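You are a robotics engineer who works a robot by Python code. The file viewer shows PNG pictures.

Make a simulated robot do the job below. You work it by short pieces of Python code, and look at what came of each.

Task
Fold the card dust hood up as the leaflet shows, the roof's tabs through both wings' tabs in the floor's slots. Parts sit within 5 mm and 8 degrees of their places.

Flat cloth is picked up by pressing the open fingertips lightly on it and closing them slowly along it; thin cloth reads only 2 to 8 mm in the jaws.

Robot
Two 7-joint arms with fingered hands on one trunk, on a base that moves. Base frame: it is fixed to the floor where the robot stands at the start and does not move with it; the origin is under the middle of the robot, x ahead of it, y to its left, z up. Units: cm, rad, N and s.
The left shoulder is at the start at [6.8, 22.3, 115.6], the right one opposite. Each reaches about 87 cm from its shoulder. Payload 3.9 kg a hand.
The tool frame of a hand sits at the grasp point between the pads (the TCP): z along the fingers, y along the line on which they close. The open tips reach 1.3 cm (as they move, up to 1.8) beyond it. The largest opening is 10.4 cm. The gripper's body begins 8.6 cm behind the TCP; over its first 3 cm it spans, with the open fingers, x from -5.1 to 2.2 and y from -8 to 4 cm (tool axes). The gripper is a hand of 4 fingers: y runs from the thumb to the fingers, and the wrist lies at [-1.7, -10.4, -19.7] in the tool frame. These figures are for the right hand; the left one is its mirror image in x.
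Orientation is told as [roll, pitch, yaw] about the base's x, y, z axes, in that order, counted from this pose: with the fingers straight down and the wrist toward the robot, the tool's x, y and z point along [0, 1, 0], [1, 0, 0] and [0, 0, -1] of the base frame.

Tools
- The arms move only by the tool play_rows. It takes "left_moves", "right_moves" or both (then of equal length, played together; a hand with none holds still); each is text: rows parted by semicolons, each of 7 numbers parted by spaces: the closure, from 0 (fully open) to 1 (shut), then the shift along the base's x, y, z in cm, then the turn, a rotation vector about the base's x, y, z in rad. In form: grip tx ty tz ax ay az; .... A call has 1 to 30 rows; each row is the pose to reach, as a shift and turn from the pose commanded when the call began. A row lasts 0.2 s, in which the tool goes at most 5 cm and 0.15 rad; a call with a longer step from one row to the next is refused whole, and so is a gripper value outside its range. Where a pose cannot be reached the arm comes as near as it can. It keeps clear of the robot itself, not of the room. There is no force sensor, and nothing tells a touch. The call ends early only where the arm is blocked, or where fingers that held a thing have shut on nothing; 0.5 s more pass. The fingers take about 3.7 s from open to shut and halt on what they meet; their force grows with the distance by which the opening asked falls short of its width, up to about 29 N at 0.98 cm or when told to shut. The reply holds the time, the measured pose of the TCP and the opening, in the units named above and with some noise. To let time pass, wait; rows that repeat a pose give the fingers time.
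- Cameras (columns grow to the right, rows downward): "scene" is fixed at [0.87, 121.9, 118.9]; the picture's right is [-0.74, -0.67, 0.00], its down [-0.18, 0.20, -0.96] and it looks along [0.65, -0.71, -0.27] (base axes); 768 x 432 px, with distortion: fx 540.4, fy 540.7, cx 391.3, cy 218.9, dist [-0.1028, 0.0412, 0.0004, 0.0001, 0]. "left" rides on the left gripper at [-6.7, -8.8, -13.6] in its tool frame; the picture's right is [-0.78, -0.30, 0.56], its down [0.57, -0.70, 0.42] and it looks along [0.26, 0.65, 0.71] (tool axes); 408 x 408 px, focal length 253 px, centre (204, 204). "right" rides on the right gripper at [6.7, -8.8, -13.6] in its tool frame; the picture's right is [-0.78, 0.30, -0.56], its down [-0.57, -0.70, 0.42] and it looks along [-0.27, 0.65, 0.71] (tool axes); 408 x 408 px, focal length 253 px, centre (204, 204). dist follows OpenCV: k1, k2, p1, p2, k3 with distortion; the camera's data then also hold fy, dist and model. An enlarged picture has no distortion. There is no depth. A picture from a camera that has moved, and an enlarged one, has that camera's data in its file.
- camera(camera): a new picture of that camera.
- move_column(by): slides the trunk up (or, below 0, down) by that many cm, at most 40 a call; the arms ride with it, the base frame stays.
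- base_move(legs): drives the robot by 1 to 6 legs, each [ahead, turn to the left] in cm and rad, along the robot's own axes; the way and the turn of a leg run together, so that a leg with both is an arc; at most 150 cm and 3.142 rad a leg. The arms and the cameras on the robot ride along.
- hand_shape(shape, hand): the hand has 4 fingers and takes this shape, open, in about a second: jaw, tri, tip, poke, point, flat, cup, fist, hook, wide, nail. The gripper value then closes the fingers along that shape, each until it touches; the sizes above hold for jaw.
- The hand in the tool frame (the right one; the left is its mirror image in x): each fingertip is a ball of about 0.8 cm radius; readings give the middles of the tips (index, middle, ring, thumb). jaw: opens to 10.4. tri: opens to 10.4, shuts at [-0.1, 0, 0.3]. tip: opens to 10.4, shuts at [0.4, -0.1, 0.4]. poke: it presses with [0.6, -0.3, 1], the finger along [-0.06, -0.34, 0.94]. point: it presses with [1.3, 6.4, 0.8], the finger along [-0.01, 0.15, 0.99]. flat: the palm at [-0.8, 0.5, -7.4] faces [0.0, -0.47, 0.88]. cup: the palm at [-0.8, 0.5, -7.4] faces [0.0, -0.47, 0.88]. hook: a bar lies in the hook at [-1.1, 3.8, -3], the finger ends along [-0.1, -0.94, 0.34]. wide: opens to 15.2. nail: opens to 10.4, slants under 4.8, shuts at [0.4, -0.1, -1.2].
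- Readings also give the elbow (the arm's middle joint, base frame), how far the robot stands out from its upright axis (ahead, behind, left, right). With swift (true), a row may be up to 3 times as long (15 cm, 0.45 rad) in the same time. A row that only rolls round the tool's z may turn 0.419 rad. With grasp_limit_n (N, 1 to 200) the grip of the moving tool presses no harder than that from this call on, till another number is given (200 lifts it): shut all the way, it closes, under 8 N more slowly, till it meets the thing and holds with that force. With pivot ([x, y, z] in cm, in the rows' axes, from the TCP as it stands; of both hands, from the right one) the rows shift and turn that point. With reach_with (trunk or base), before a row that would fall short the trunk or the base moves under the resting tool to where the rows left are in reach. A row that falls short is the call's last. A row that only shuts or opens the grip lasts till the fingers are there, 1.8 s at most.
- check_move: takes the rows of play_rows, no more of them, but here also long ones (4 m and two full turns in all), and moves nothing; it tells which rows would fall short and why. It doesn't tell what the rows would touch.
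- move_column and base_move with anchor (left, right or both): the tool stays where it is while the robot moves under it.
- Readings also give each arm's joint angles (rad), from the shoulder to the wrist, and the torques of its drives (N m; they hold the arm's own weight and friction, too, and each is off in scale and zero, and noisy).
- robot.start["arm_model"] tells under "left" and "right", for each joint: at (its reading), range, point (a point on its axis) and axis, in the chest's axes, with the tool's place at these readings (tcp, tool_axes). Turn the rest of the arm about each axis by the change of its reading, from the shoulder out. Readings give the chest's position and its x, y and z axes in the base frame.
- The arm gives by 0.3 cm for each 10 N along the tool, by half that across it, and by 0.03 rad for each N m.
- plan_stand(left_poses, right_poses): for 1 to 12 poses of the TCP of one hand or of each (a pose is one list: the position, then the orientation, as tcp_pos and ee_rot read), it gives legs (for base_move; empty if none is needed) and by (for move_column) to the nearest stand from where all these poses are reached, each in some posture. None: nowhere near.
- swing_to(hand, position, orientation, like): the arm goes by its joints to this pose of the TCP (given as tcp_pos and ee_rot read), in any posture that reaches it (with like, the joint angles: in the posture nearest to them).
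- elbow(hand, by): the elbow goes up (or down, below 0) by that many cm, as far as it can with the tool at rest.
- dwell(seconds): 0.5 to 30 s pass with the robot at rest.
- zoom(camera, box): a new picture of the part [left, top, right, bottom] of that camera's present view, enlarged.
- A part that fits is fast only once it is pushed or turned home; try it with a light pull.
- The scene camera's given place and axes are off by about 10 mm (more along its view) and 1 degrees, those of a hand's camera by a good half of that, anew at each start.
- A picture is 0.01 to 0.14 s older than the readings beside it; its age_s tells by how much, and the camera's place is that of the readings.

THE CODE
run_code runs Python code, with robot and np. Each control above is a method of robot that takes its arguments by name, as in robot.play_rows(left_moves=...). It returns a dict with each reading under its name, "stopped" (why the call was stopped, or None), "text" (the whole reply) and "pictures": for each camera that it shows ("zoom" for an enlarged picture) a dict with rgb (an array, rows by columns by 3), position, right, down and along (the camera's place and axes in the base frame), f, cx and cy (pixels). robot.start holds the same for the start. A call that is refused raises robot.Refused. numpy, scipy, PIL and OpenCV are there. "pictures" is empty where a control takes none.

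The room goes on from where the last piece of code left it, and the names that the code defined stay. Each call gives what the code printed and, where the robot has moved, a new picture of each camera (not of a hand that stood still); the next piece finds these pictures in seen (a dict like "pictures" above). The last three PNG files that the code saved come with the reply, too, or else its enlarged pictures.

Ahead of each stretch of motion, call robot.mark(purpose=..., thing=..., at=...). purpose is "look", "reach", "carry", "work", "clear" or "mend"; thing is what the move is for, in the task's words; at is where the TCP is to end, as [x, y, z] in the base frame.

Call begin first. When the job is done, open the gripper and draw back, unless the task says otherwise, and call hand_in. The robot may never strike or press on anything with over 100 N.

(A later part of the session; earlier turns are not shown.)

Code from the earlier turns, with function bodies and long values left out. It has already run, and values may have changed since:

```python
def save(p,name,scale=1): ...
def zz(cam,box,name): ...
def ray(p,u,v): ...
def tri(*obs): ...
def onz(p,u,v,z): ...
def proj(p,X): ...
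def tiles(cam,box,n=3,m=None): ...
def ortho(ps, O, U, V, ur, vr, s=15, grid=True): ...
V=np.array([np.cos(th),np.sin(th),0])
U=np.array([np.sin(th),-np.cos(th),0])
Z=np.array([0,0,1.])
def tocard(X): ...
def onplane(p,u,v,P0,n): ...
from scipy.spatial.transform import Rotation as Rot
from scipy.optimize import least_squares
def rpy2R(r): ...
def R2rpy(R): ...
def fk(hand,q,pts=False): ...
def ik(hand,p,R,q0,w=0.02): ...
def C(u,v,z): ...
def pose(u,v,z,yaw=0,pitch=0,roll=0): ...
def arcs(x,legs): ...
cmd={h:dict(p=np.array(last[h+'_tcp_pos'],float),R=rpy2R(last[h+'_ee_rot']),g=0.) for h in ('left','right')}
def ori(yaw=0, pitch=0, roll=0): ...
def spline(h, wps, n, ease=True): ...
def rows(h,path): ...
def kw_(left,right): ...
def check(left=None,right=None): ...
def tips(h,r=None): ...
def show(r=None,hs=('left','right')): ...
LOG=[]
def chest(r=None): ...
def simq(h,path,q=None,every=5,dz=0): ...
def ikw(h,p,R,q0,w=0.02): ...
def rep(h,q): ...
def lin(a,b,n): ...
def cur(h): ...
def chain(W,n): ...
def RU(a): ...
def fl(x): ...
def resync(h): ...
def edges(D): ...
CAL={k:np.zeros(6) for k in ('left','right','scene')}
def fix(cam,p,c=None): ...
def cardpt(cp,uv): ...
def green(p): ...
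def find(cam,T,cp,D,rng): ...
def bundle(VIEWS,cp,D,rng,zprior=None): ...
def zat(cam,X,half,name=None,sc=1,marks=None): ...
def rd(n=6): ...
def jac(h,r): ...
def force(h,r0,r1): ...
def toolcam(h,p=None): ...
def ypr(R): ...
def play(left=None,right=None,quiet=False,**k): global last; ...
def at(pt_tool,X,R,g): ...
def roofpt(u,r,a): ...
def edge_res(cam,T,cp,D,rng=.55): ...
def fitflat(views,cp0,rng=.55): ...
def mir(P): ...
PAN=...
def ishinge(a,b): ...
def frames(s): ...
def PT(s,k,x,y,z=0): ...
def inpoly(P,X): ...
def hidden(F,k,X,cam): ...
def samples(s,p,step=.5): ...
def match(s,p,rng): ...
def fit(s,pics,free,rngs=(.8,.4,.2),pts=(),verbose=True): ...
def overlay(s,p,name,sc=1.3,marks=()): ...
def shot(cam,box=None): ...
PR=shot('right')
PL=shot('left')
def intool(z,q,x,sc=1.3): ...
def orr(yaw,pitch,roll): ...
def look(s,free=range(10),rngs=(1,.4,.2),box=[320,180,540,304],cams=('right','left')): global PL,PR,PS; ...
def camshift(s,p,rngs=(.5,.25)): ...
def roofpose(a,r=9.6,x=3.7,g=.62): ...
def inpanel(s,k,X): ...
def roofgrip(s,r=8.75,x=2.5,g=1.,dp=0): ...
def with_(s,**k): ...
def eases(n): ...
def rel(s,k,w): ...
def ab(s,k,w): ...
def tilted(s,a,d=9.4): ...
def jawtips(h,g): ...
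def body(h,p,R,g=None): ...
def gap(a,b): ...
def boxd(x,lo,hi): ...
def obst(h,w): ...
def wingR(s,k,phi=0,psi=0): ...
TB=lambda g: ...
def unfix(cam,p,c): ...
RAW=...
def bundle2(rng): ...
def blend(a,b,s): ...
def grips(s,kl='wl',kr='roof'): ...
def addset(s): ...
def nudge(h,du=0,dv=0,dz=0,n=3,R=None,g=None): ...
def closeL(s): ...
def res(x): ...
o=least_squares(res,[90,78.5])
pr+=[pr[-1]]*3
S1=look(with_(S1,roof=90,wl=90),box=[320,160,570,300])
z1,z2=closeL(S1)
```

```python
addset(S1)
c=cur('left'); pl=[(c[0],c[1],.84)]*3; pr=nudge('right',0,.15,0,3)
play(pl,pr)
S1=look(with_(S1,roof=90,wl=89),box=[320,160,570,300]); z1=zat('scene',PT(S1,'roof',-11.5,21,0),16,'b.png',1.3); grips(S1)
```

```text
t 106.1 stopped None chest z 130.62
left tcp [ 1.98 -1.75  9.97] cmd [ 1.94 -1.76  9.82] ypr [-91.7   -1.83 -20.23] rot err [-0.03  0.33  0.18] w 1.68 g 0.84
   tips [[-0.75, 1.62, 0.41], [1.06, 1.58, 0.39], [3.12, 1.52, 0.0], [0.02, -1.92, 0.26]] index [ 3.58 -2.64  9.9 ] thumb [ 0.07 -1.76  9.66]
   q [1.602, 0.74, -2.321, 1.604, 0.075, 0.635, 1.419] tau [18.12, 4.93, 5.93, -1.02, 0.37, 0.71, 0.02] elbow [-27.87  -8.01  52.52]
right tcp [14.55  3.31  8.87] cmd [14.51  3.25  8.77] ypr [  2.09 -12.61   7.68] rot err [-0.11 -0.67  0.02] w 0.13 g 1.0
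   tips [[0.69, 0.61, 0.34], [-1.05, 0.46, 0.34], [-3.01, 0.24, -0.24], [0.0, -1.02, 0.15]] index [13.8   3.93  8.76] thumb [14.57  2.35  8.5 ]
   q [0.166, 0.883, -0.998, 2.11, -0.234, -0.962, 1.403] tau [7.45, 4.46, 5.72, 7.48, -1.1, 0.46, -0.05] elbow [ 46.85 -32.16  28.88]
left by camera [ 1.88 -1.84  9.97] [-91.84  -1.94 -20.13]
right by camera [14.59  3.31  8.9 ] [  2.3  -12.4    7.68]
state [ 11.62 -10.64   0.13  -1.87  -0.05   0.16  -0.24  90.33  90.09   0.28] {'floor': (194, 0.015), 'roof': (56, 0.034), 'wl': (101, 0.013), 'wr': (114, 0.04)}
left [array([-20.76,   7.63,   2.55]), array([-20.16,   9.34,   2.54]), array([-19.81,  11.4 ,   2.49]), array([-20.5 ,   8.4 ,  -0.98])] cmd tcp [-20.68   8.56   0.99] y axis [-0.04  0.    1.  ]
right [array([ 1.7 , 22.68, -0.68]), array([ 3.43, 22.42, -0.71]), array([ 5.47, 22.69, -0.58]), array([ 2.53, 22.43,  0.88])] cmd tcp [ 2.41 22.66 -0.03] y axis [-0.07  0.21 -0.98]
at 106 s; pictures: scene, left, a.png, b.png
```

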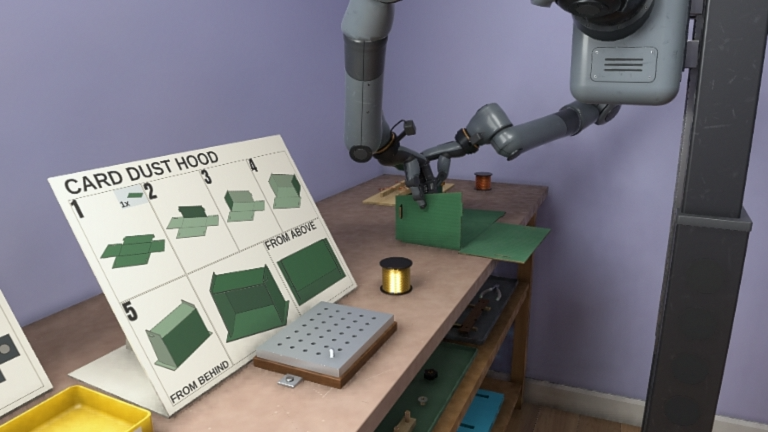

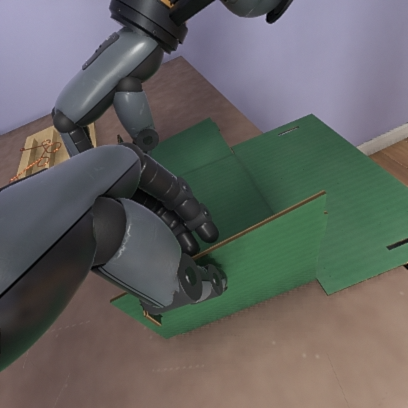

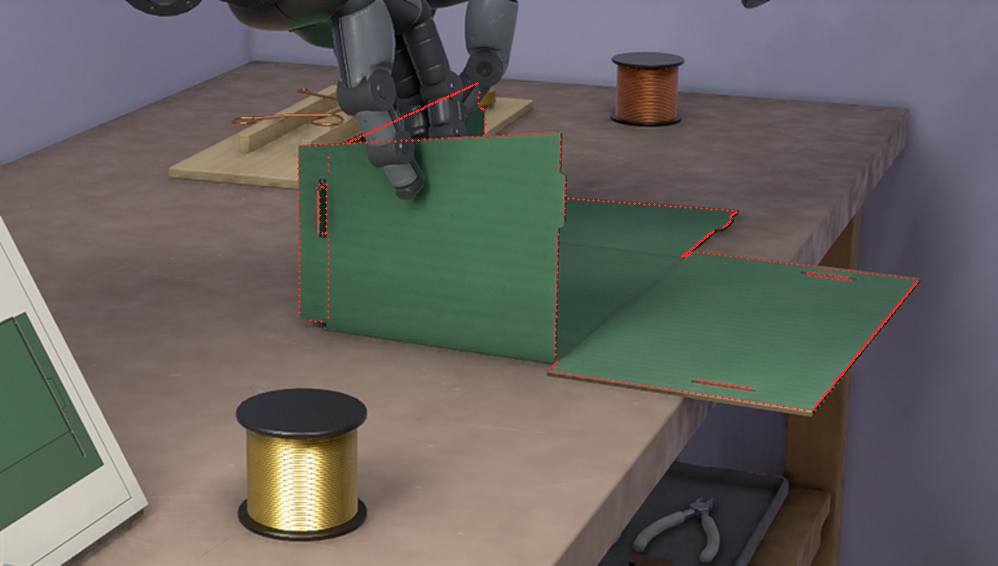

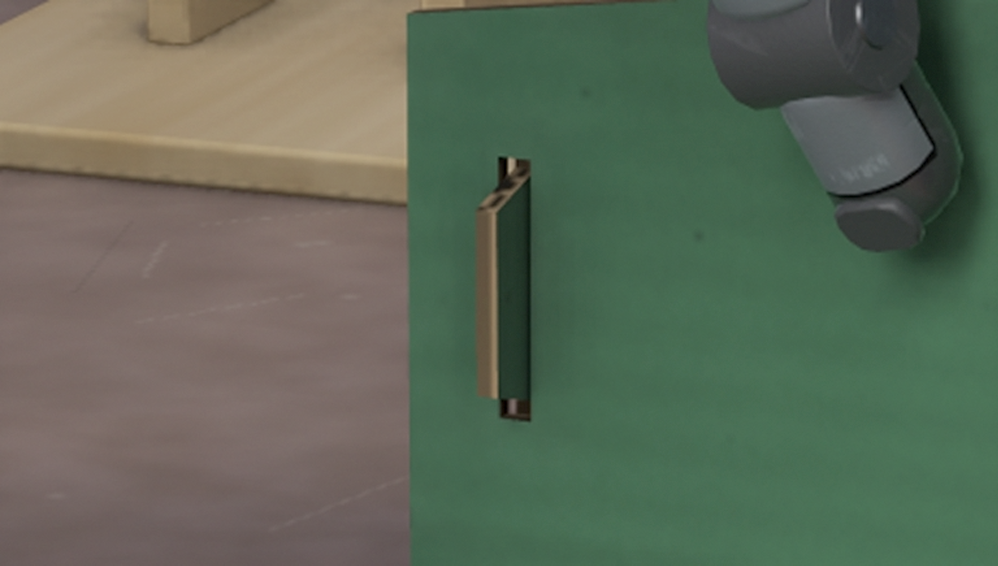

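```python
c=cur('left'); play([(c[0],c[1],.72)],quiet=True)
S1=look(with_(S1,roof=90,wl=89),box=[320,160,570,300]); z1=zat('scene',PT(S1,'roof',-11.5,21,0),16,'b.png',1.3); grips(S1)
```

```text
left by camera [ 1.91 -1.84  9.98] [-91.84  -1.95 -20.14]
right by camera [14.61  3.35  8.9 ] [  2.29 -12.44   7.67]
state [ 11.62 -10.59   0.13  -1.97  -0.05   0.17  -0.2   90.35  90.08   0.36] {'floor': (196, 0.018), 'roof': (54, 0.035), 'wl': (101, 0.014), 'wr': (114, 0.049)}
left [array([-20.94,   7.45,   3.13]), array([-20.11,   9.31,   3.14]), array([-19.91,  11.41,   3.19]), array([-20.45,   8.29,  -1.4 ])] cmd tcp [-20.68   8.49   0.99] y axis [-0.04  0.    1.  ]
right [array([ 1.71, 22.68, -0.68]), array([ 3.44, 22.42, -0.71]), array([ 5.47, 22.69, -0.58]), array([ 2.54, 22.43,  0.88])] cmd tcp [ 2.39 22.66  0.02] y axis [-0.07  0.21 -0.97]
at 107 s; pictures: scene, left, a.png, b.png
```

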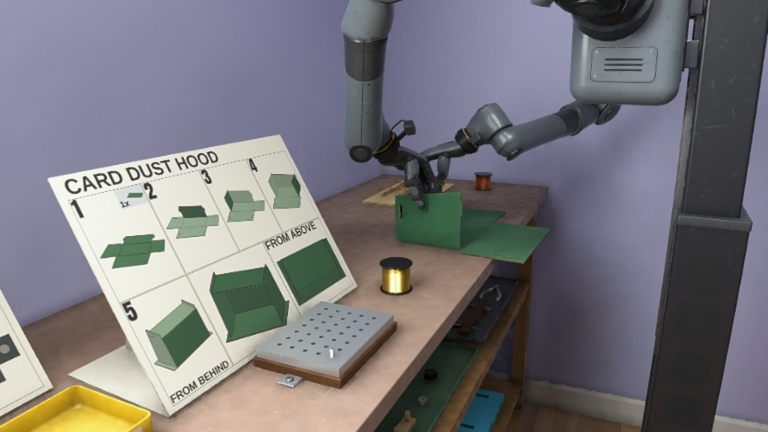

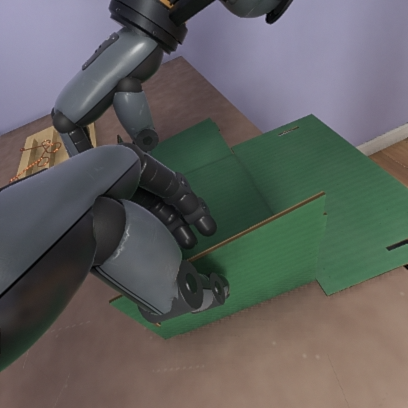

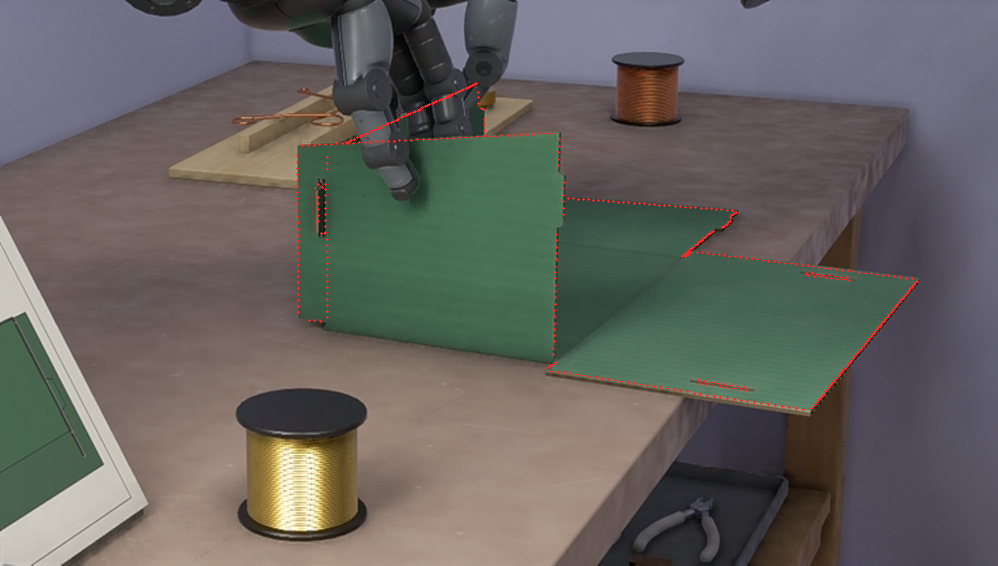

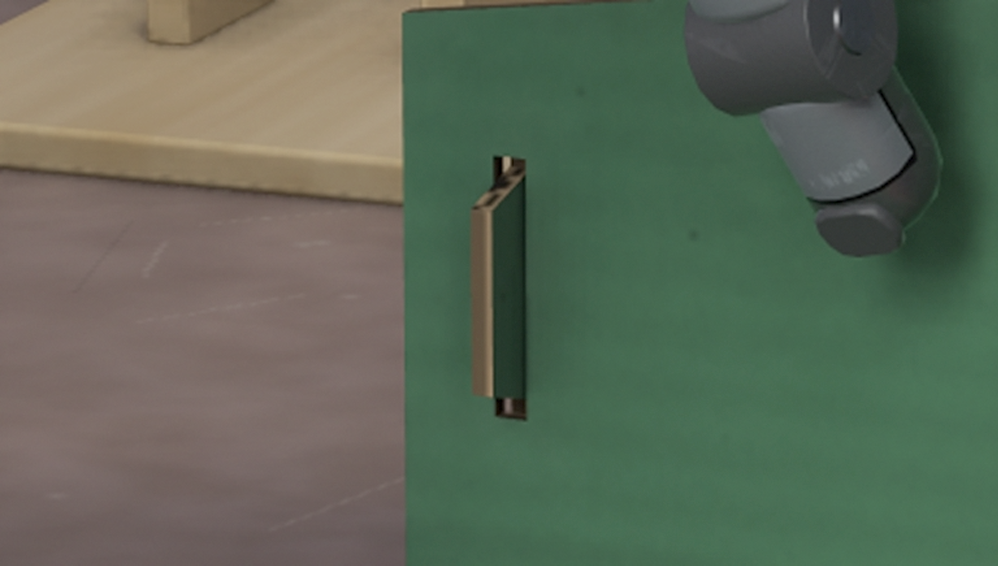

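```python
S=with_(S1,z=.16,tilt=0,roll=0,floor=0,roof=90,wl=90,wr=0)
wl=(PT(S,'wl',-20.35,8.4,.15),wingR(S,'wl',0,-20),1.)
robot.mark(purpose='reach',thing='left wing',at=fl(wl[0]))
pl=lin(cur('left'),(wl[0],wl[1],.9),3)+[wl,wl]
play(pl,None,quiet=True,grasp_limit_n=200)
c=cur('right'); robot.mark(purpose='clear',thing='roof',at=fl(c[0]+4*Z))
play(None,[(c[0],c[1],.72)],quiet=True)
S1=look(S,box=[320,160,570,300]); grips(S1)
S=with_(S1,z=.16,tilt=0,roll=0,floor=0,roof=90,wl=90,wr=0)
GL=rel(S,'wl',cur('left')); ST=tilted(S,16,7.0)
TBr=lambda g: jawtips('right',g)[3]
n=20
pr=spline('right',[(c[0]+4.2*Z-.6*V,c[1],.65),(C(24,-.5,16),ori(35,-22,6),.5),at(TBr(.3),PT(ST,'wr',25.3,6,3),ori(76,-36,2),.3)],n)
pl=[cur('left')]*9
for s in eases(n-9):
    w=ab(tilted(S,16*s,7.0),'wl',GL); pl.append((w[0],Rot.from_rotvec(-V*np.radians(7*s)).as_matrix()@w[1],1.))
print(ypr(pl[-1][1]),tocard(pl[-1][0]),tocard(pr[-1][0]))
def cardgap(h,w,s,skip=()):
    out=[]
    for n_,x,r in body(h,*w):
        for k in PAN:
            if k in skip: continue
            P=np.array(PAN[k][0]); out.append((round(float(boxd(inpanel(s,k,x),[*P.min(0),-.15],[*P.max(0),.15])-r),1),n_,k))
    return min(out)
print([cardgap('right',pr[i],tilted(S,16*(eases(n-9)[i-9] if i>=9 else 0),7)) for i in range(0,n,2)])
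check(pl,pr); simq('right',pr); simq('left',pl,every=20)
```

```text
left by camera [ 1.02 -1.91  9.63] [-92.04  -0.18 -20.29]
right by camera [14.63  3.36  8.9 ] [  2.26 -12.44   7.65]
left by camera [ 1.05 -1.88  9.63] [-91.92  -0.15 -20.34]
right by camera [14.6   3.35  8.88] [  2.19 -12.49   7.73]
state [ 11.77 -10.1    0.16  -0.53  -0.01   0.27  -0.12  90.33  89.98   0.29] {'floor': (203, 0.018), 'roof': (67, 0.029), 'wl': (101, 0.009), 'wr': (108, 0.05)}
left [array([-20.34,   7.37,   0.62]), array([-19.71,   9.07,   0.67]), array([-19.37,  10.93,   0.77]), array([-20.26,   8.13,  -0.69])] cmd tcp [-20.3    8.18   0.17] y axis [-0.01 -0.02  1.  ]
right [array([ 1.63, 22.94, -1.62]), array([ 3.6 , 22.69, -1.89]), array([ 5.6 , 22.84, -1.9 ]), array([ 2.75, 22.03,  2.66])] cmd tcp [ 2.58 22.62  0.57] y axis [-0.05  0.21 -0.98]
[-91.93  -6.6   -3.77] [ 1.04 -5.03 13.33] [33.73 -4.85  9.37]
[(0.4, 'tip', 'roof'), (1.9, 'tip', 'roof'), (3.2, 'tip', 'roof'), (4.4, 'tip', 'roof'), (5.3, 'tip', 'roof'), (5.0, 'tip', 'roof'), (3.9, 'tip', 'roof'), (3.5, 'tip', 'roof'), (4.7, 'tip', 'roof'), (3.1, 'tip', 'wr')]
every row is in reach
left fingertips at the last pose, as now bent (base frame): [[66.9, 32.5, 95.3], [68.6, 32.9, 95.1], [70.5, 33.4, 95.3], [67.2, 33.9, 95.2]]
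right fingertips at the last pose, as now bent (base frame): [[75.8, 4.0, 92.4], [77.8, 4.1, 92.4], [79.9, 4.0, 92.7], [76.9, 0.3, 89.9]]
right 4 [ 0.16  1.05 -0.94  2.27 -0.12 -0.88  1.33] err 0.00 elbow [ 49.73 -32.69  33.  ] wrist [ 22.23 -11.72  30.17]
right 9 [-0.18  1.45 -0.61  2.21 -0.15 -0.07  1.25] err 0.00 elbow [ 54.44 -38.63  43.47] wrist [ 36.27 -12.28  30.12]
right 14 [-0.19  1.43 -0.59  1.83 -0.17  0.68  1.03] err 0.00 elbow [ 54.34 -38.92  43.  ] wrist [ 47.74 -10.    25.05]
right 19 [ 0.01  1.28 -0.77  1.43 -0.29  1.16  0.89] err 0.00 elbow [ 53.05 -35.9   38.67] wrist [53.67 -7.38 19.07]
left 19 [ 1.54  1.06 -2.2   1.99 -0.15  0.27  1.31] err 0.00 elbow [-35.73 -12.32  53.89] wrist [-11.48  -1.65  31.51]
at 111 s; pictures: scene, right, left, a.png
```

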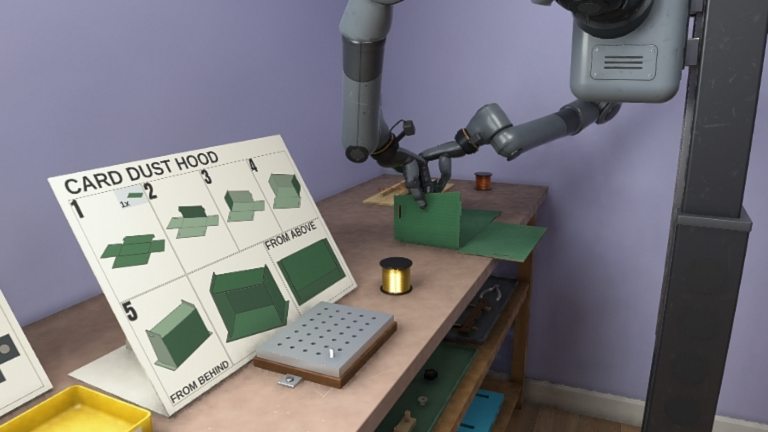

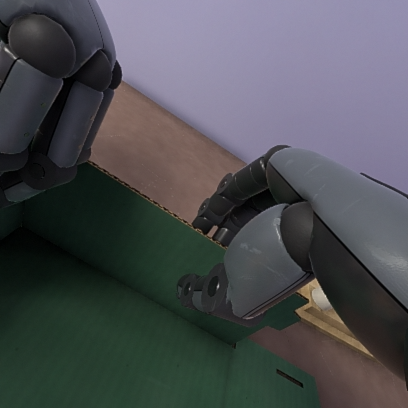

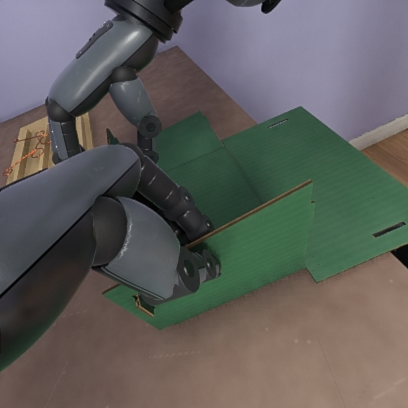

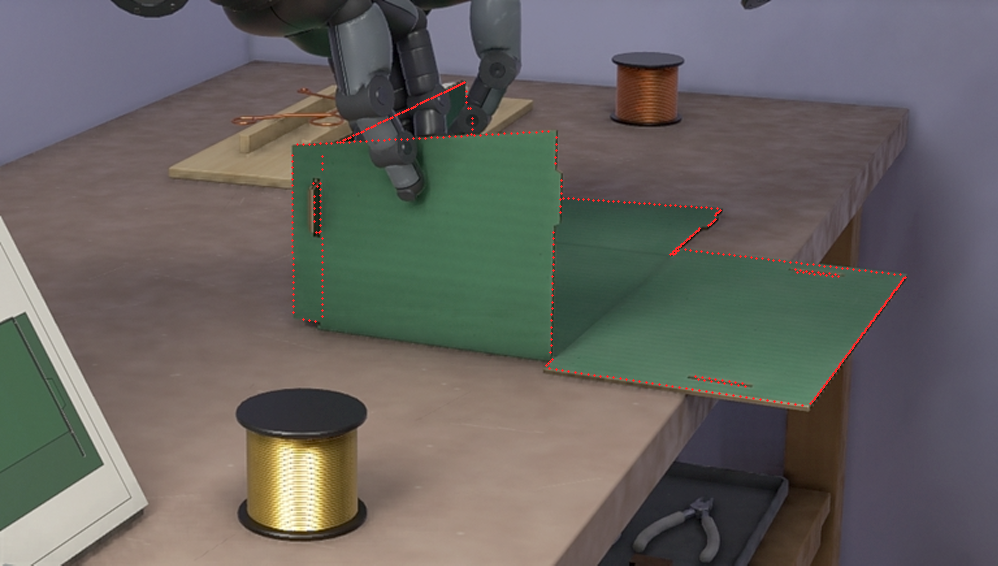

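```python
robot.mark(purpose='reach',thing='right wing',at=fl(pr[-1][0]))
play(pl,pr)
S1=look(ST,rngs=(2,1,.4,.2),box=[320,160,570,300]); overlay(S1,PL,'b.png',2); overlay(S1,PR,'c.png',2); grips(S1,kr='wr'); print(tocard(PT(S1,'wr',22.5,8,0)))
```

```text
t 115.5 stopped None chest z 130.5
left tcp [ 1.13 -5.05 13.36] cmd [ 1.04 -5.03 13.33] ypr [-92.22  -6.65  -4.47] rot err [-0.22  0.66 -0.37] w 0.0 g 1.0
   tips [[-0.7, 0.62, 0.24], [1.15, 0.48, 0.34], [3.02, 0.34, 0.02], [-0.05, -0.69, 0.23]] index [ 1.74 -5.79 13.25] thumb [ 0.47 -5.09 13.06]
   q [1.56, 1.052, -2.208, 1.99, -0.148, 0.29, 1.318] tau [15.23, 4.7, 6.23, 0.96, 0.02, 0.23, 0.05] elbow [-35.24 -12.35  53.95]
right tcp [33.64 -4.64  9.46] cmd [33.73 -4.85  9.37] ypr [ 76.35 -36.44   1.6 ] rot err [ 0.45 -0.3   0.11] w 7.04 g 0.3
   tips [[1.1, 4.38, 0.36], [-1.12, 4.45, 0.4], [-3.3, 4.37, 0.05], [-0.03, -4.48, 0.29]] index [29.76 -4.84 11.8 ] thumb [36.98 -5.43  6.57]
   q [-0.003, 1.265, -0.728, 1.429, -0.316, 1.168, 0.904] tau [6.51, 11.42, 6.68, 2.19, 0.8, 0.87, -0.02] elbow [ 52.86 -36.25  37.85]
left by camera [ 1.16 -5.14 13.42] [-92.19  -6.66  -4.44]
right by camera [33.63 -4.51  9.45] [ 76.31 -36.51   1.63]
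state [12.46 -9.67  2.28  3.62 15.54 -0.57  0.22 90.38 90.05  0.26] {'floor': (265, 0.02), 'roof': (54, 0.037), 'wl': (147, 0.038), 'wr': (98, 0.017)}
left [array([-20.53,   7.28,   0.67]), array([-19.79,   8.98,   0.74]), array([-19.43,  10.85,   0.77]), array([-20.15,   7.98,  -0.56])] cmd tcp [-20.32   8.15  -0.01] y axis [-0.13 -0.07  0.99]
right [array([17.7 ,  6.22,  7.93]), array([18.24,  8.28,  7.3 ]), array([19.12, 10.27,  6.93]), array([24.78,  3.79,  3.06])] cmd tcp [21.62  5.18  5.64] y axis [-0.76  0.39  0.52]
[34.41 -0.58  4.7 ]
at 115 s; pictures: scene, right, left, a.png, b.png, c.png
```

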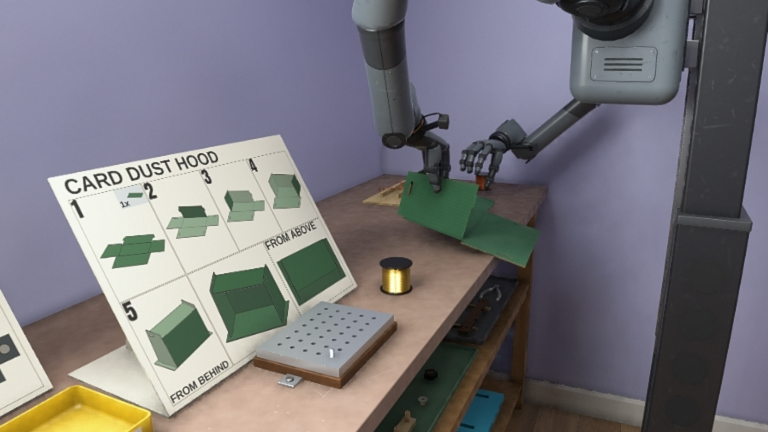

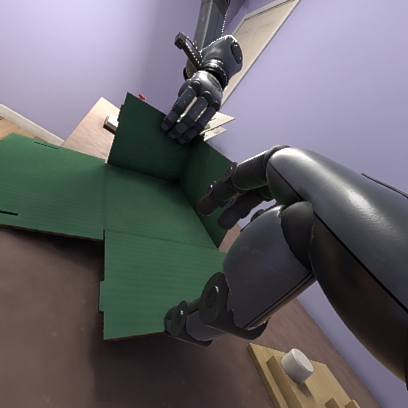

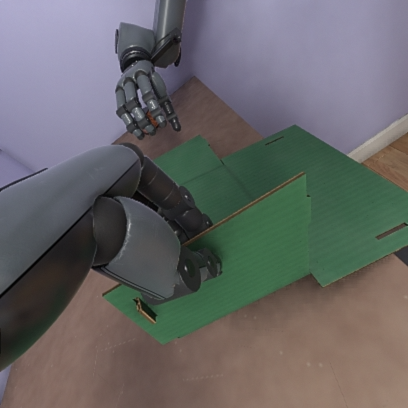

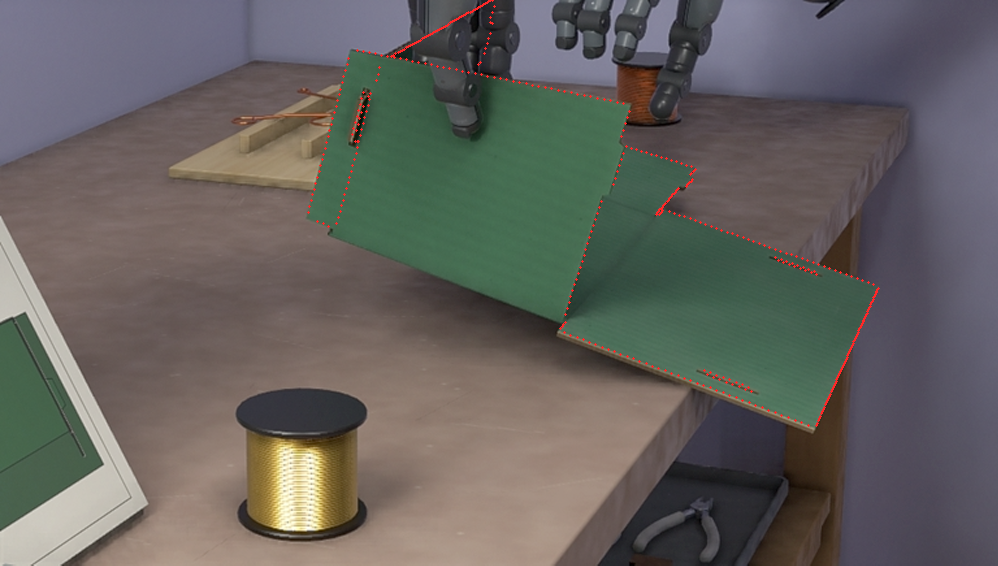

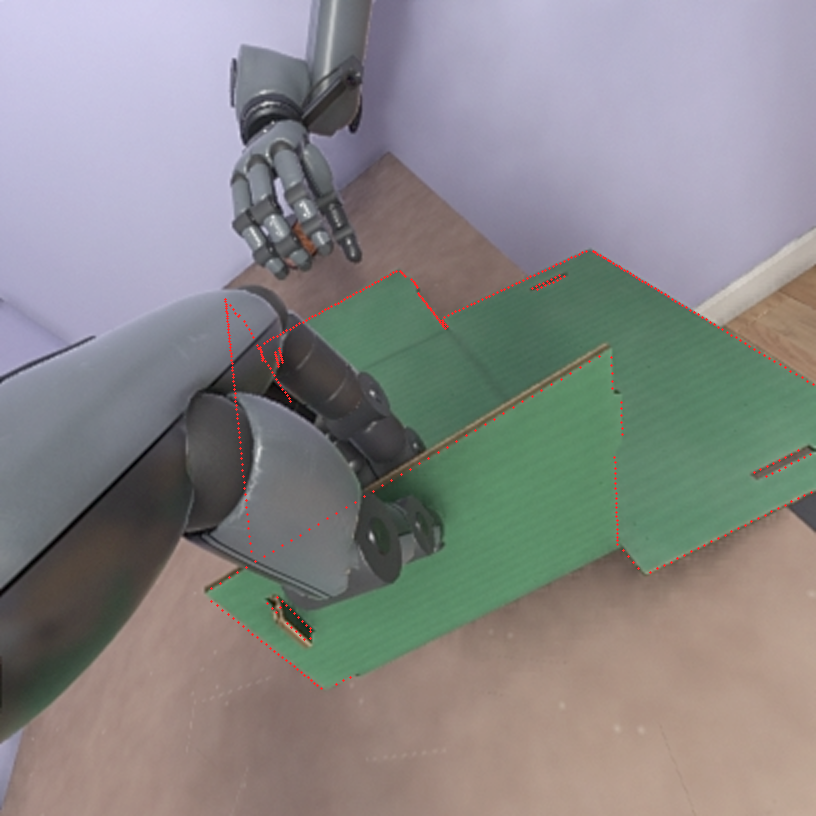

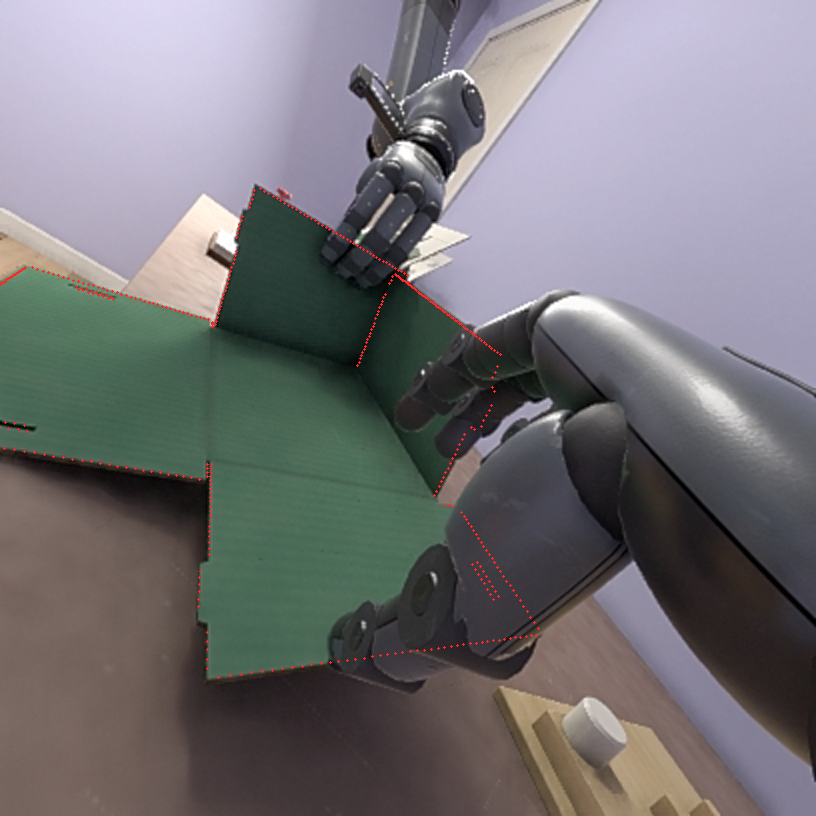

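```python
addset(S1); bundle2(.5); inf=bundle2(.25)
for k in CAL: print(k,CAL[k][:3],np.degrees(CAL[k][3:]))
print([round(st['s'][2],2) for st in RAW])
S1=look(S1,box=[320,160,570,300])
Rw=ori(84,-42,4)
w1=at(TBr(.3),PT(S1,'wr',25.0,6.3,0),Rw,.3); w2=at(TBr(.38),PT(S1,'wr',23.6,7.3,-2.0),Rw,.38); w3=at(TBr(.42),PT(S1,'wr',21.9,7.7,-2.5),Rw,.42)
pr=spline('right',[w1,w2,w3],12)
print([obst('right',w) for w in pr[::3]],[cardgap('right',w,S1) for w in pr[1::2]],tocard(w3[0]+w3[1]@TBr(.42)))
robot.mark(purpose='reach',thing='right wing',at=fl(pr[-1][0]))
check(None,pr); play(None,pr)
S1=look(S1,box=[320,160,570,300]); overlay(S1,PR,'c.png',2); grips(S1,kr='wr')
```

```text
left [-0.17  0.04 -0.72] [ 0.55 -0.42 -0.45]
right [ 0.34 -0.24 -0.73] [ 0.25 -0.13 -0.25]
scene [ 0.02 -0.3  -0.5 ] [0.04 0.22 0.72]
[np.float64(0.12), np.float64(0.12), np.float64(1.89), np.float64(1.87), np.float64(0.11), np.float64(0.08), np.float64(0.09), np.float64(0.07), np.float64(0.1), np.float64(2.21)]
state [12.54 -9.72  2.22  3.59 15.53 -0.6   0.29 90.42 89.96  0.28] {'floor': (267, 0.016), 'roof': (56, 0.032), 'wl': (147, 0.032), 'wr': (98, 0.03)}
[(9.6, 'tb2', 'table'), (8.5, 'tb2', 'table'), (6.6, 'tb2', 'table'), (5.0, 'tb2', 'table')] [(2.0, 'tip', 'wr'), (1.3, 'tip', 'wr'), (0.6, 'tip', 'wr'), (0.5, 'tip', 'wr'), (0.8, 'tip', 'wr'), (0.3, 'tip', 'wr')] [33.9  -0.29  2.15]
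every row is in reach
right fingertips at the last pose, as now bent (base frame): [[79.1, 8.9, 89.6], [81.2, 9.5, 89.5], [83.4, 9.7, 89.7], [81.3, 2.7, 83.6]]
t 118.3 stopped None chest z 130.5
left tcp [ 1.12 -5.07 13.36] cmd [ 1.04 -5.03 13.33] ypr [-92.22  -6.65  -4.47] rot err [-0.22  0.66 -0.37] w 0.0 g 1.0
   tips [[-0.7, 0.62, 0.24], [1.15, 0.48, 0.34], [3.02, 0.34, 0.02], [-0.05, -0.69, 0.23]] index [ 1.73 -5.81 13.25] thumb [ 0.46 -5.11 13.06]
   q [1.56, 1.052, -2.208, 1.99, -0.148, 0.29, 1.318] tau [15.14, 4.27, 6.67, 0.67, 0.08, 0.37, 0.04] elbow [-35.24 -12.35  53.95]
right tcp [31.    0.    4.86] cmd [31.21  0.    4.84] ypr [ 84.08 -42.4    4.01] rot err [0.39 0.08 0.09] w 5.97 g 0.42
   tips [[1.04, 3.86, 0.39], [-1.15, 3.79, 0.46], [-3.28, 3.82, 0.01], [0.0, -3.92, 0.29]] index [27.84 -0.74  7.23] thumb [33.68 -0.3   2.  ]
   q [0.347, 0.93, -0.937, 0.888, -0.396, 1.491, 0.878] tau [10.46, 10.23, 5.57, 2.02, 0.92, 0.71, -0.11] elbow [ 47.08 -27.43  31.59]
left by camera [ 1.15 -5.16 13.43] [-92.16  -6.65  -4.46]
right by camera [31.04  0.11  4.87] [ 84.2  -42.32   3.86]
state [12.54 -9.73  2.2   3.72 15.38 -0.6   0.04 90.35 90.1   0.54] {'floor': (263, 0.021), 'roof': (63, 0.062), 'wl': (147, 0.04), 'wr': (102, 0.022)}
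left [array([-20.62,   7.34,   0.59]), array([-19.88,   9.05,   0.66]), array([-19.53,  10.91,   0.7 ]), array([-20.24,   8.04,  -0.64])] cmd tcp [-20.4    8.23  -0.07] y axis [-0.13 -0.07  0.99]
right [array([15.97,  9.08,  2.49]), array([16.23, 11.11,  1.71]), array([16.76, 13.19,  1.38]), array([21.73,  7.75, -2.67])] cmd tcp [19.28  8.84  0.01] y axis [-0.72  0.3   0.63]
at 118 s; pictures: scene, right, a.png, c.png
```

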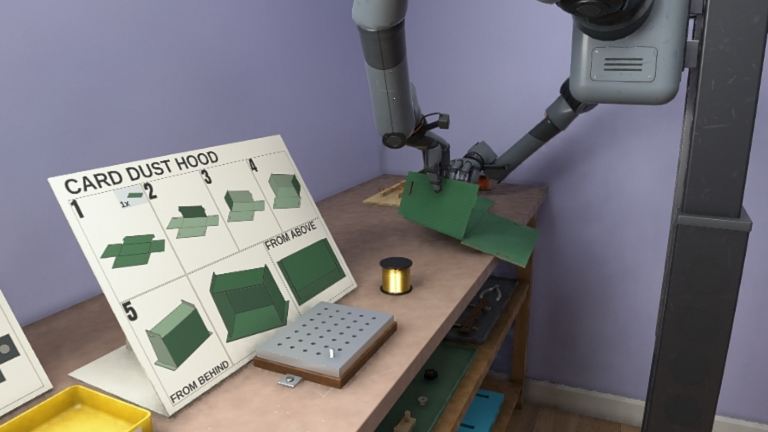

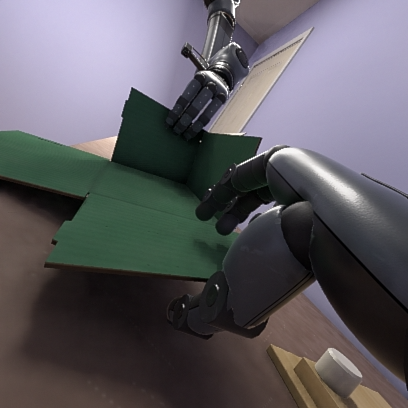

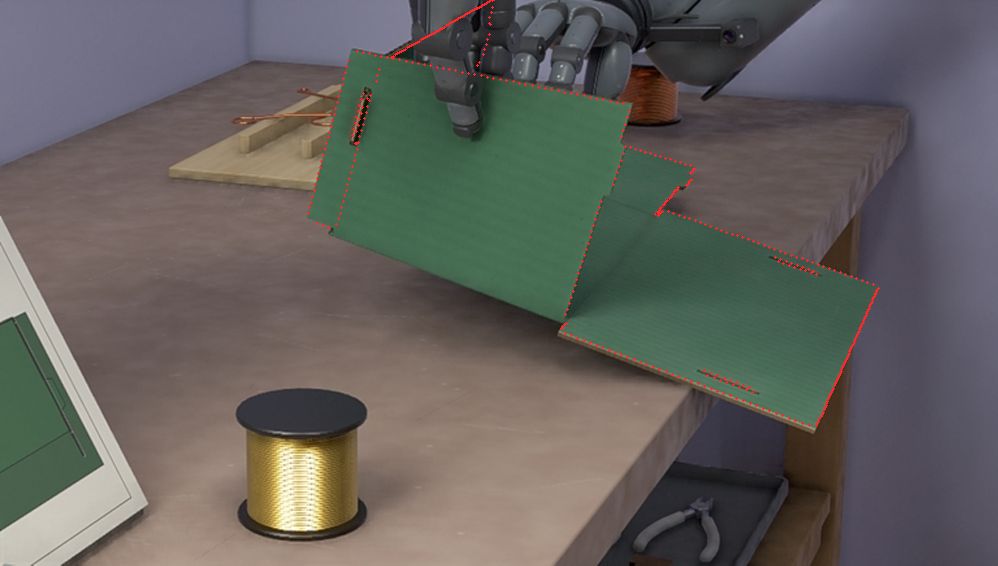

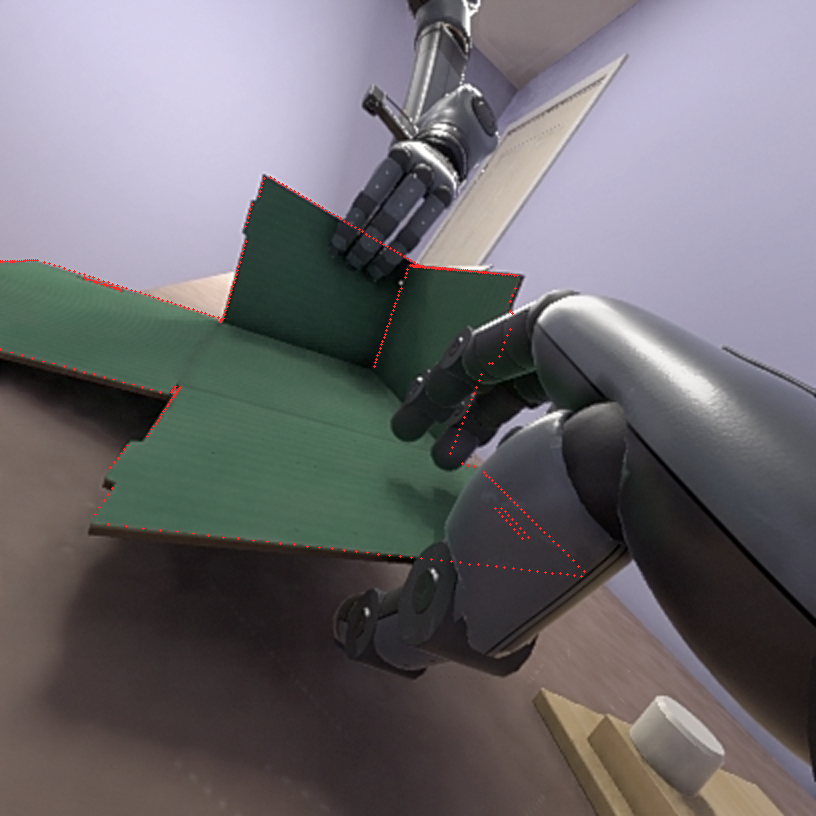

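```python
gl=inpanel(S1,'wl',cmd['left']['p']); tb0=inpanel(S1,'wr',cmd['right']['p']+cmd['right']['R']@TBr(.42)); print(gl,tb0)
SB=np.array([11.8,-9.2,.1,2.5,0,0,0,90,90,45]); tb1=np.array([20.9,7.8,-1.1])
pl=[];pr=[];sts=[]
for s in eases(13):
    s1=min(1,s*1.5); st=S1+(SB-S1)*s1; st[9]=45*s; sts.append(st)
    pl.append((PT(st,'wl',*gl)-.35*s1*Z,blend(cmd['left']['R'],wingR(with_(SB,wl=94),'wl',0,-20),s1),1.))
    pr.append(at(TBr(.42+.16*s),PT(st,'wr',*(tb0+(tb1-tb0)*s)),blend(cmd['right']['R'],ori(88,-30,3),s),.42+.16*s))
for a,b,st in list(zip(pl,pr,sts))[::2]: print(obst('right',b),gap(a,b),cardgap('right',b,st,skip=('wr',)),tocard(b[0]))
robot.mark(purpose='work',thing='right wing',at=fl(pr[-1][0]))
check(pl,pr); play(pl,pr)
S1=look(SB,rngs=(2,1,.4,.2),box=[320,160,570,300]); overlay(S1,PL,'b.png',2); overlay(S1,PR,'c.png',2); grips(S1,kr='wr')
```

```text
[-20.4    8.23  -0.07] [21.9   7.67 -2.51]
(4.8, 'tb2', 'table') (24.2, 'pip', 'tip') (4.3, 'tip', 'roof') [31.19 -0.08  4.81]
(5.2, 'tb2', 'table') (23.8, 'pip', 'tip') (4.3, 'tip', 'roof') [31.1  -0.35  5.08]
(5.8, 'tb2', 'table') (23.1, 'pip', 'tip') (4.2, 'tip', 'roof') [30.75 -0.54  5.42]
(6.4, 'tb2', 'table') (22.2, 'pip', 'tip') (3.8, 'tip', 'roof') [30.05 -0.52  5.74]
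(7.3, 'tb2', 'table') (20.8, 'palm', 'pip') (3.3, 'tip', 'roof') [29.17 -0.41  6.39]
(8.5, 'tb2', 'table') (19.7, 'palm', 'pip') (2.7, 'tip', 'roof') [28.34 -0.46  7.42]
(9.0, 'tip', 'jig') (18.9, 'palm', 'pip') (2.3, 'tip', 'roof') [27.75 -0.49  8.  ]
every row is in reach
left fingertips at the last pose, as now bent (base frame): [[70.1, 34.0, 91.2], [71.7, 34.7, 90.6], [73.4, 35.5, 90.2], [70.3, 35.5, 91.2]]
right fingertips at the last pose, as now bent (base frame): [[77.5, 12.1, 91.7], [79.5, 12.6, 91.6], [81.7, 13.0, 91.8], [80.1, 5.8, 87.8]]
t 121.4 stopped None chest z 130.46
left tcp [ 0.5  -1.51  9.56] cmd [ 0.38 -1.46  9.15] ypr [-87.58   4.01 -19.82] rot err [ 0.07 -0.16 -0.09] w 0.0 g 1.0
   tips [[-0.77, 0.44, 0.27], [1.15, 0.48, 0.34], [3.05, 0.5, -0.02], [0.04, -0.88, 0.17]] index [ 0.97 -2.31  9.54] thumb [-0.39 -1.57  9.45]
   q [1.639, 0.749, -2.354, 1.627, 0.002, 0.569, 1.562] tau [16.3, 4.96, 4.61, -2.35, 0.22, -0.32, 0.02] elbow [-27.98  -7.99  53.76]
right tcp [27.85 -0.46  8.03] cmd [27.75 -0.49  8.  ] ypr [ 87.86 -30.42   2.75] rot err [ 0.46 -0.1  -0.26] w 4.68 g 0.58
   tips [[0.83, 3.02, 0.4], [-1.13, 3.0, 0.35], [-3.26, 2.95, -0.01], [-0.01, -3.47, 0.29]] index [25.04 -1.2   9.25] thumb [30.69 -0.57  6.02]
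   q [0.333, 1.121, -0.922, 1.285, -0.541, 1.216, 1.059] tau [9.58, 9.59, 6.93, 3.0, 1.16, 0.88, -0.15] elbow [ 50.29 -29.27  35.32]
left by camera [ 0.39 -1.39  9.57] [-87.54   3.98 -19.8 ]
right by camera [27.75 -0.56  8.11] [ 87.91 -30.43   2.69]
state [11.79 -9.02  0.35  3.55 -0.31 -1.14 -0.5  90.27 90.42 38.66] {'floor': (270, 0.037), 'roof': (30, 0.048), 'wl': (118, 0.057), 'wr': (124, 0.061)}
left [array([-20.45,   7.44,   0.63]), array([-19.74,   9.23,   0.64]), array([-19.45,  11.14,   0.68]), array([-20.38,   8.26,  -0.69])] cmd tcp [-20.06   8.2    0.18] y axis [ 0.08 -0.02  1.  ]
right [array([18.63,  6.83,  5.1 ]), array([18.75,  8.78,  4.95]), array([19.18, 10.9 ,  4.87]), array([20.93,  7.14, -1.02])] cmd tcp [19.97  7.48  2.26] y axis [-0.33  0.08  0.94]
at 121 s; pictures: scene, right, left, a.png, b.png, c.png
```

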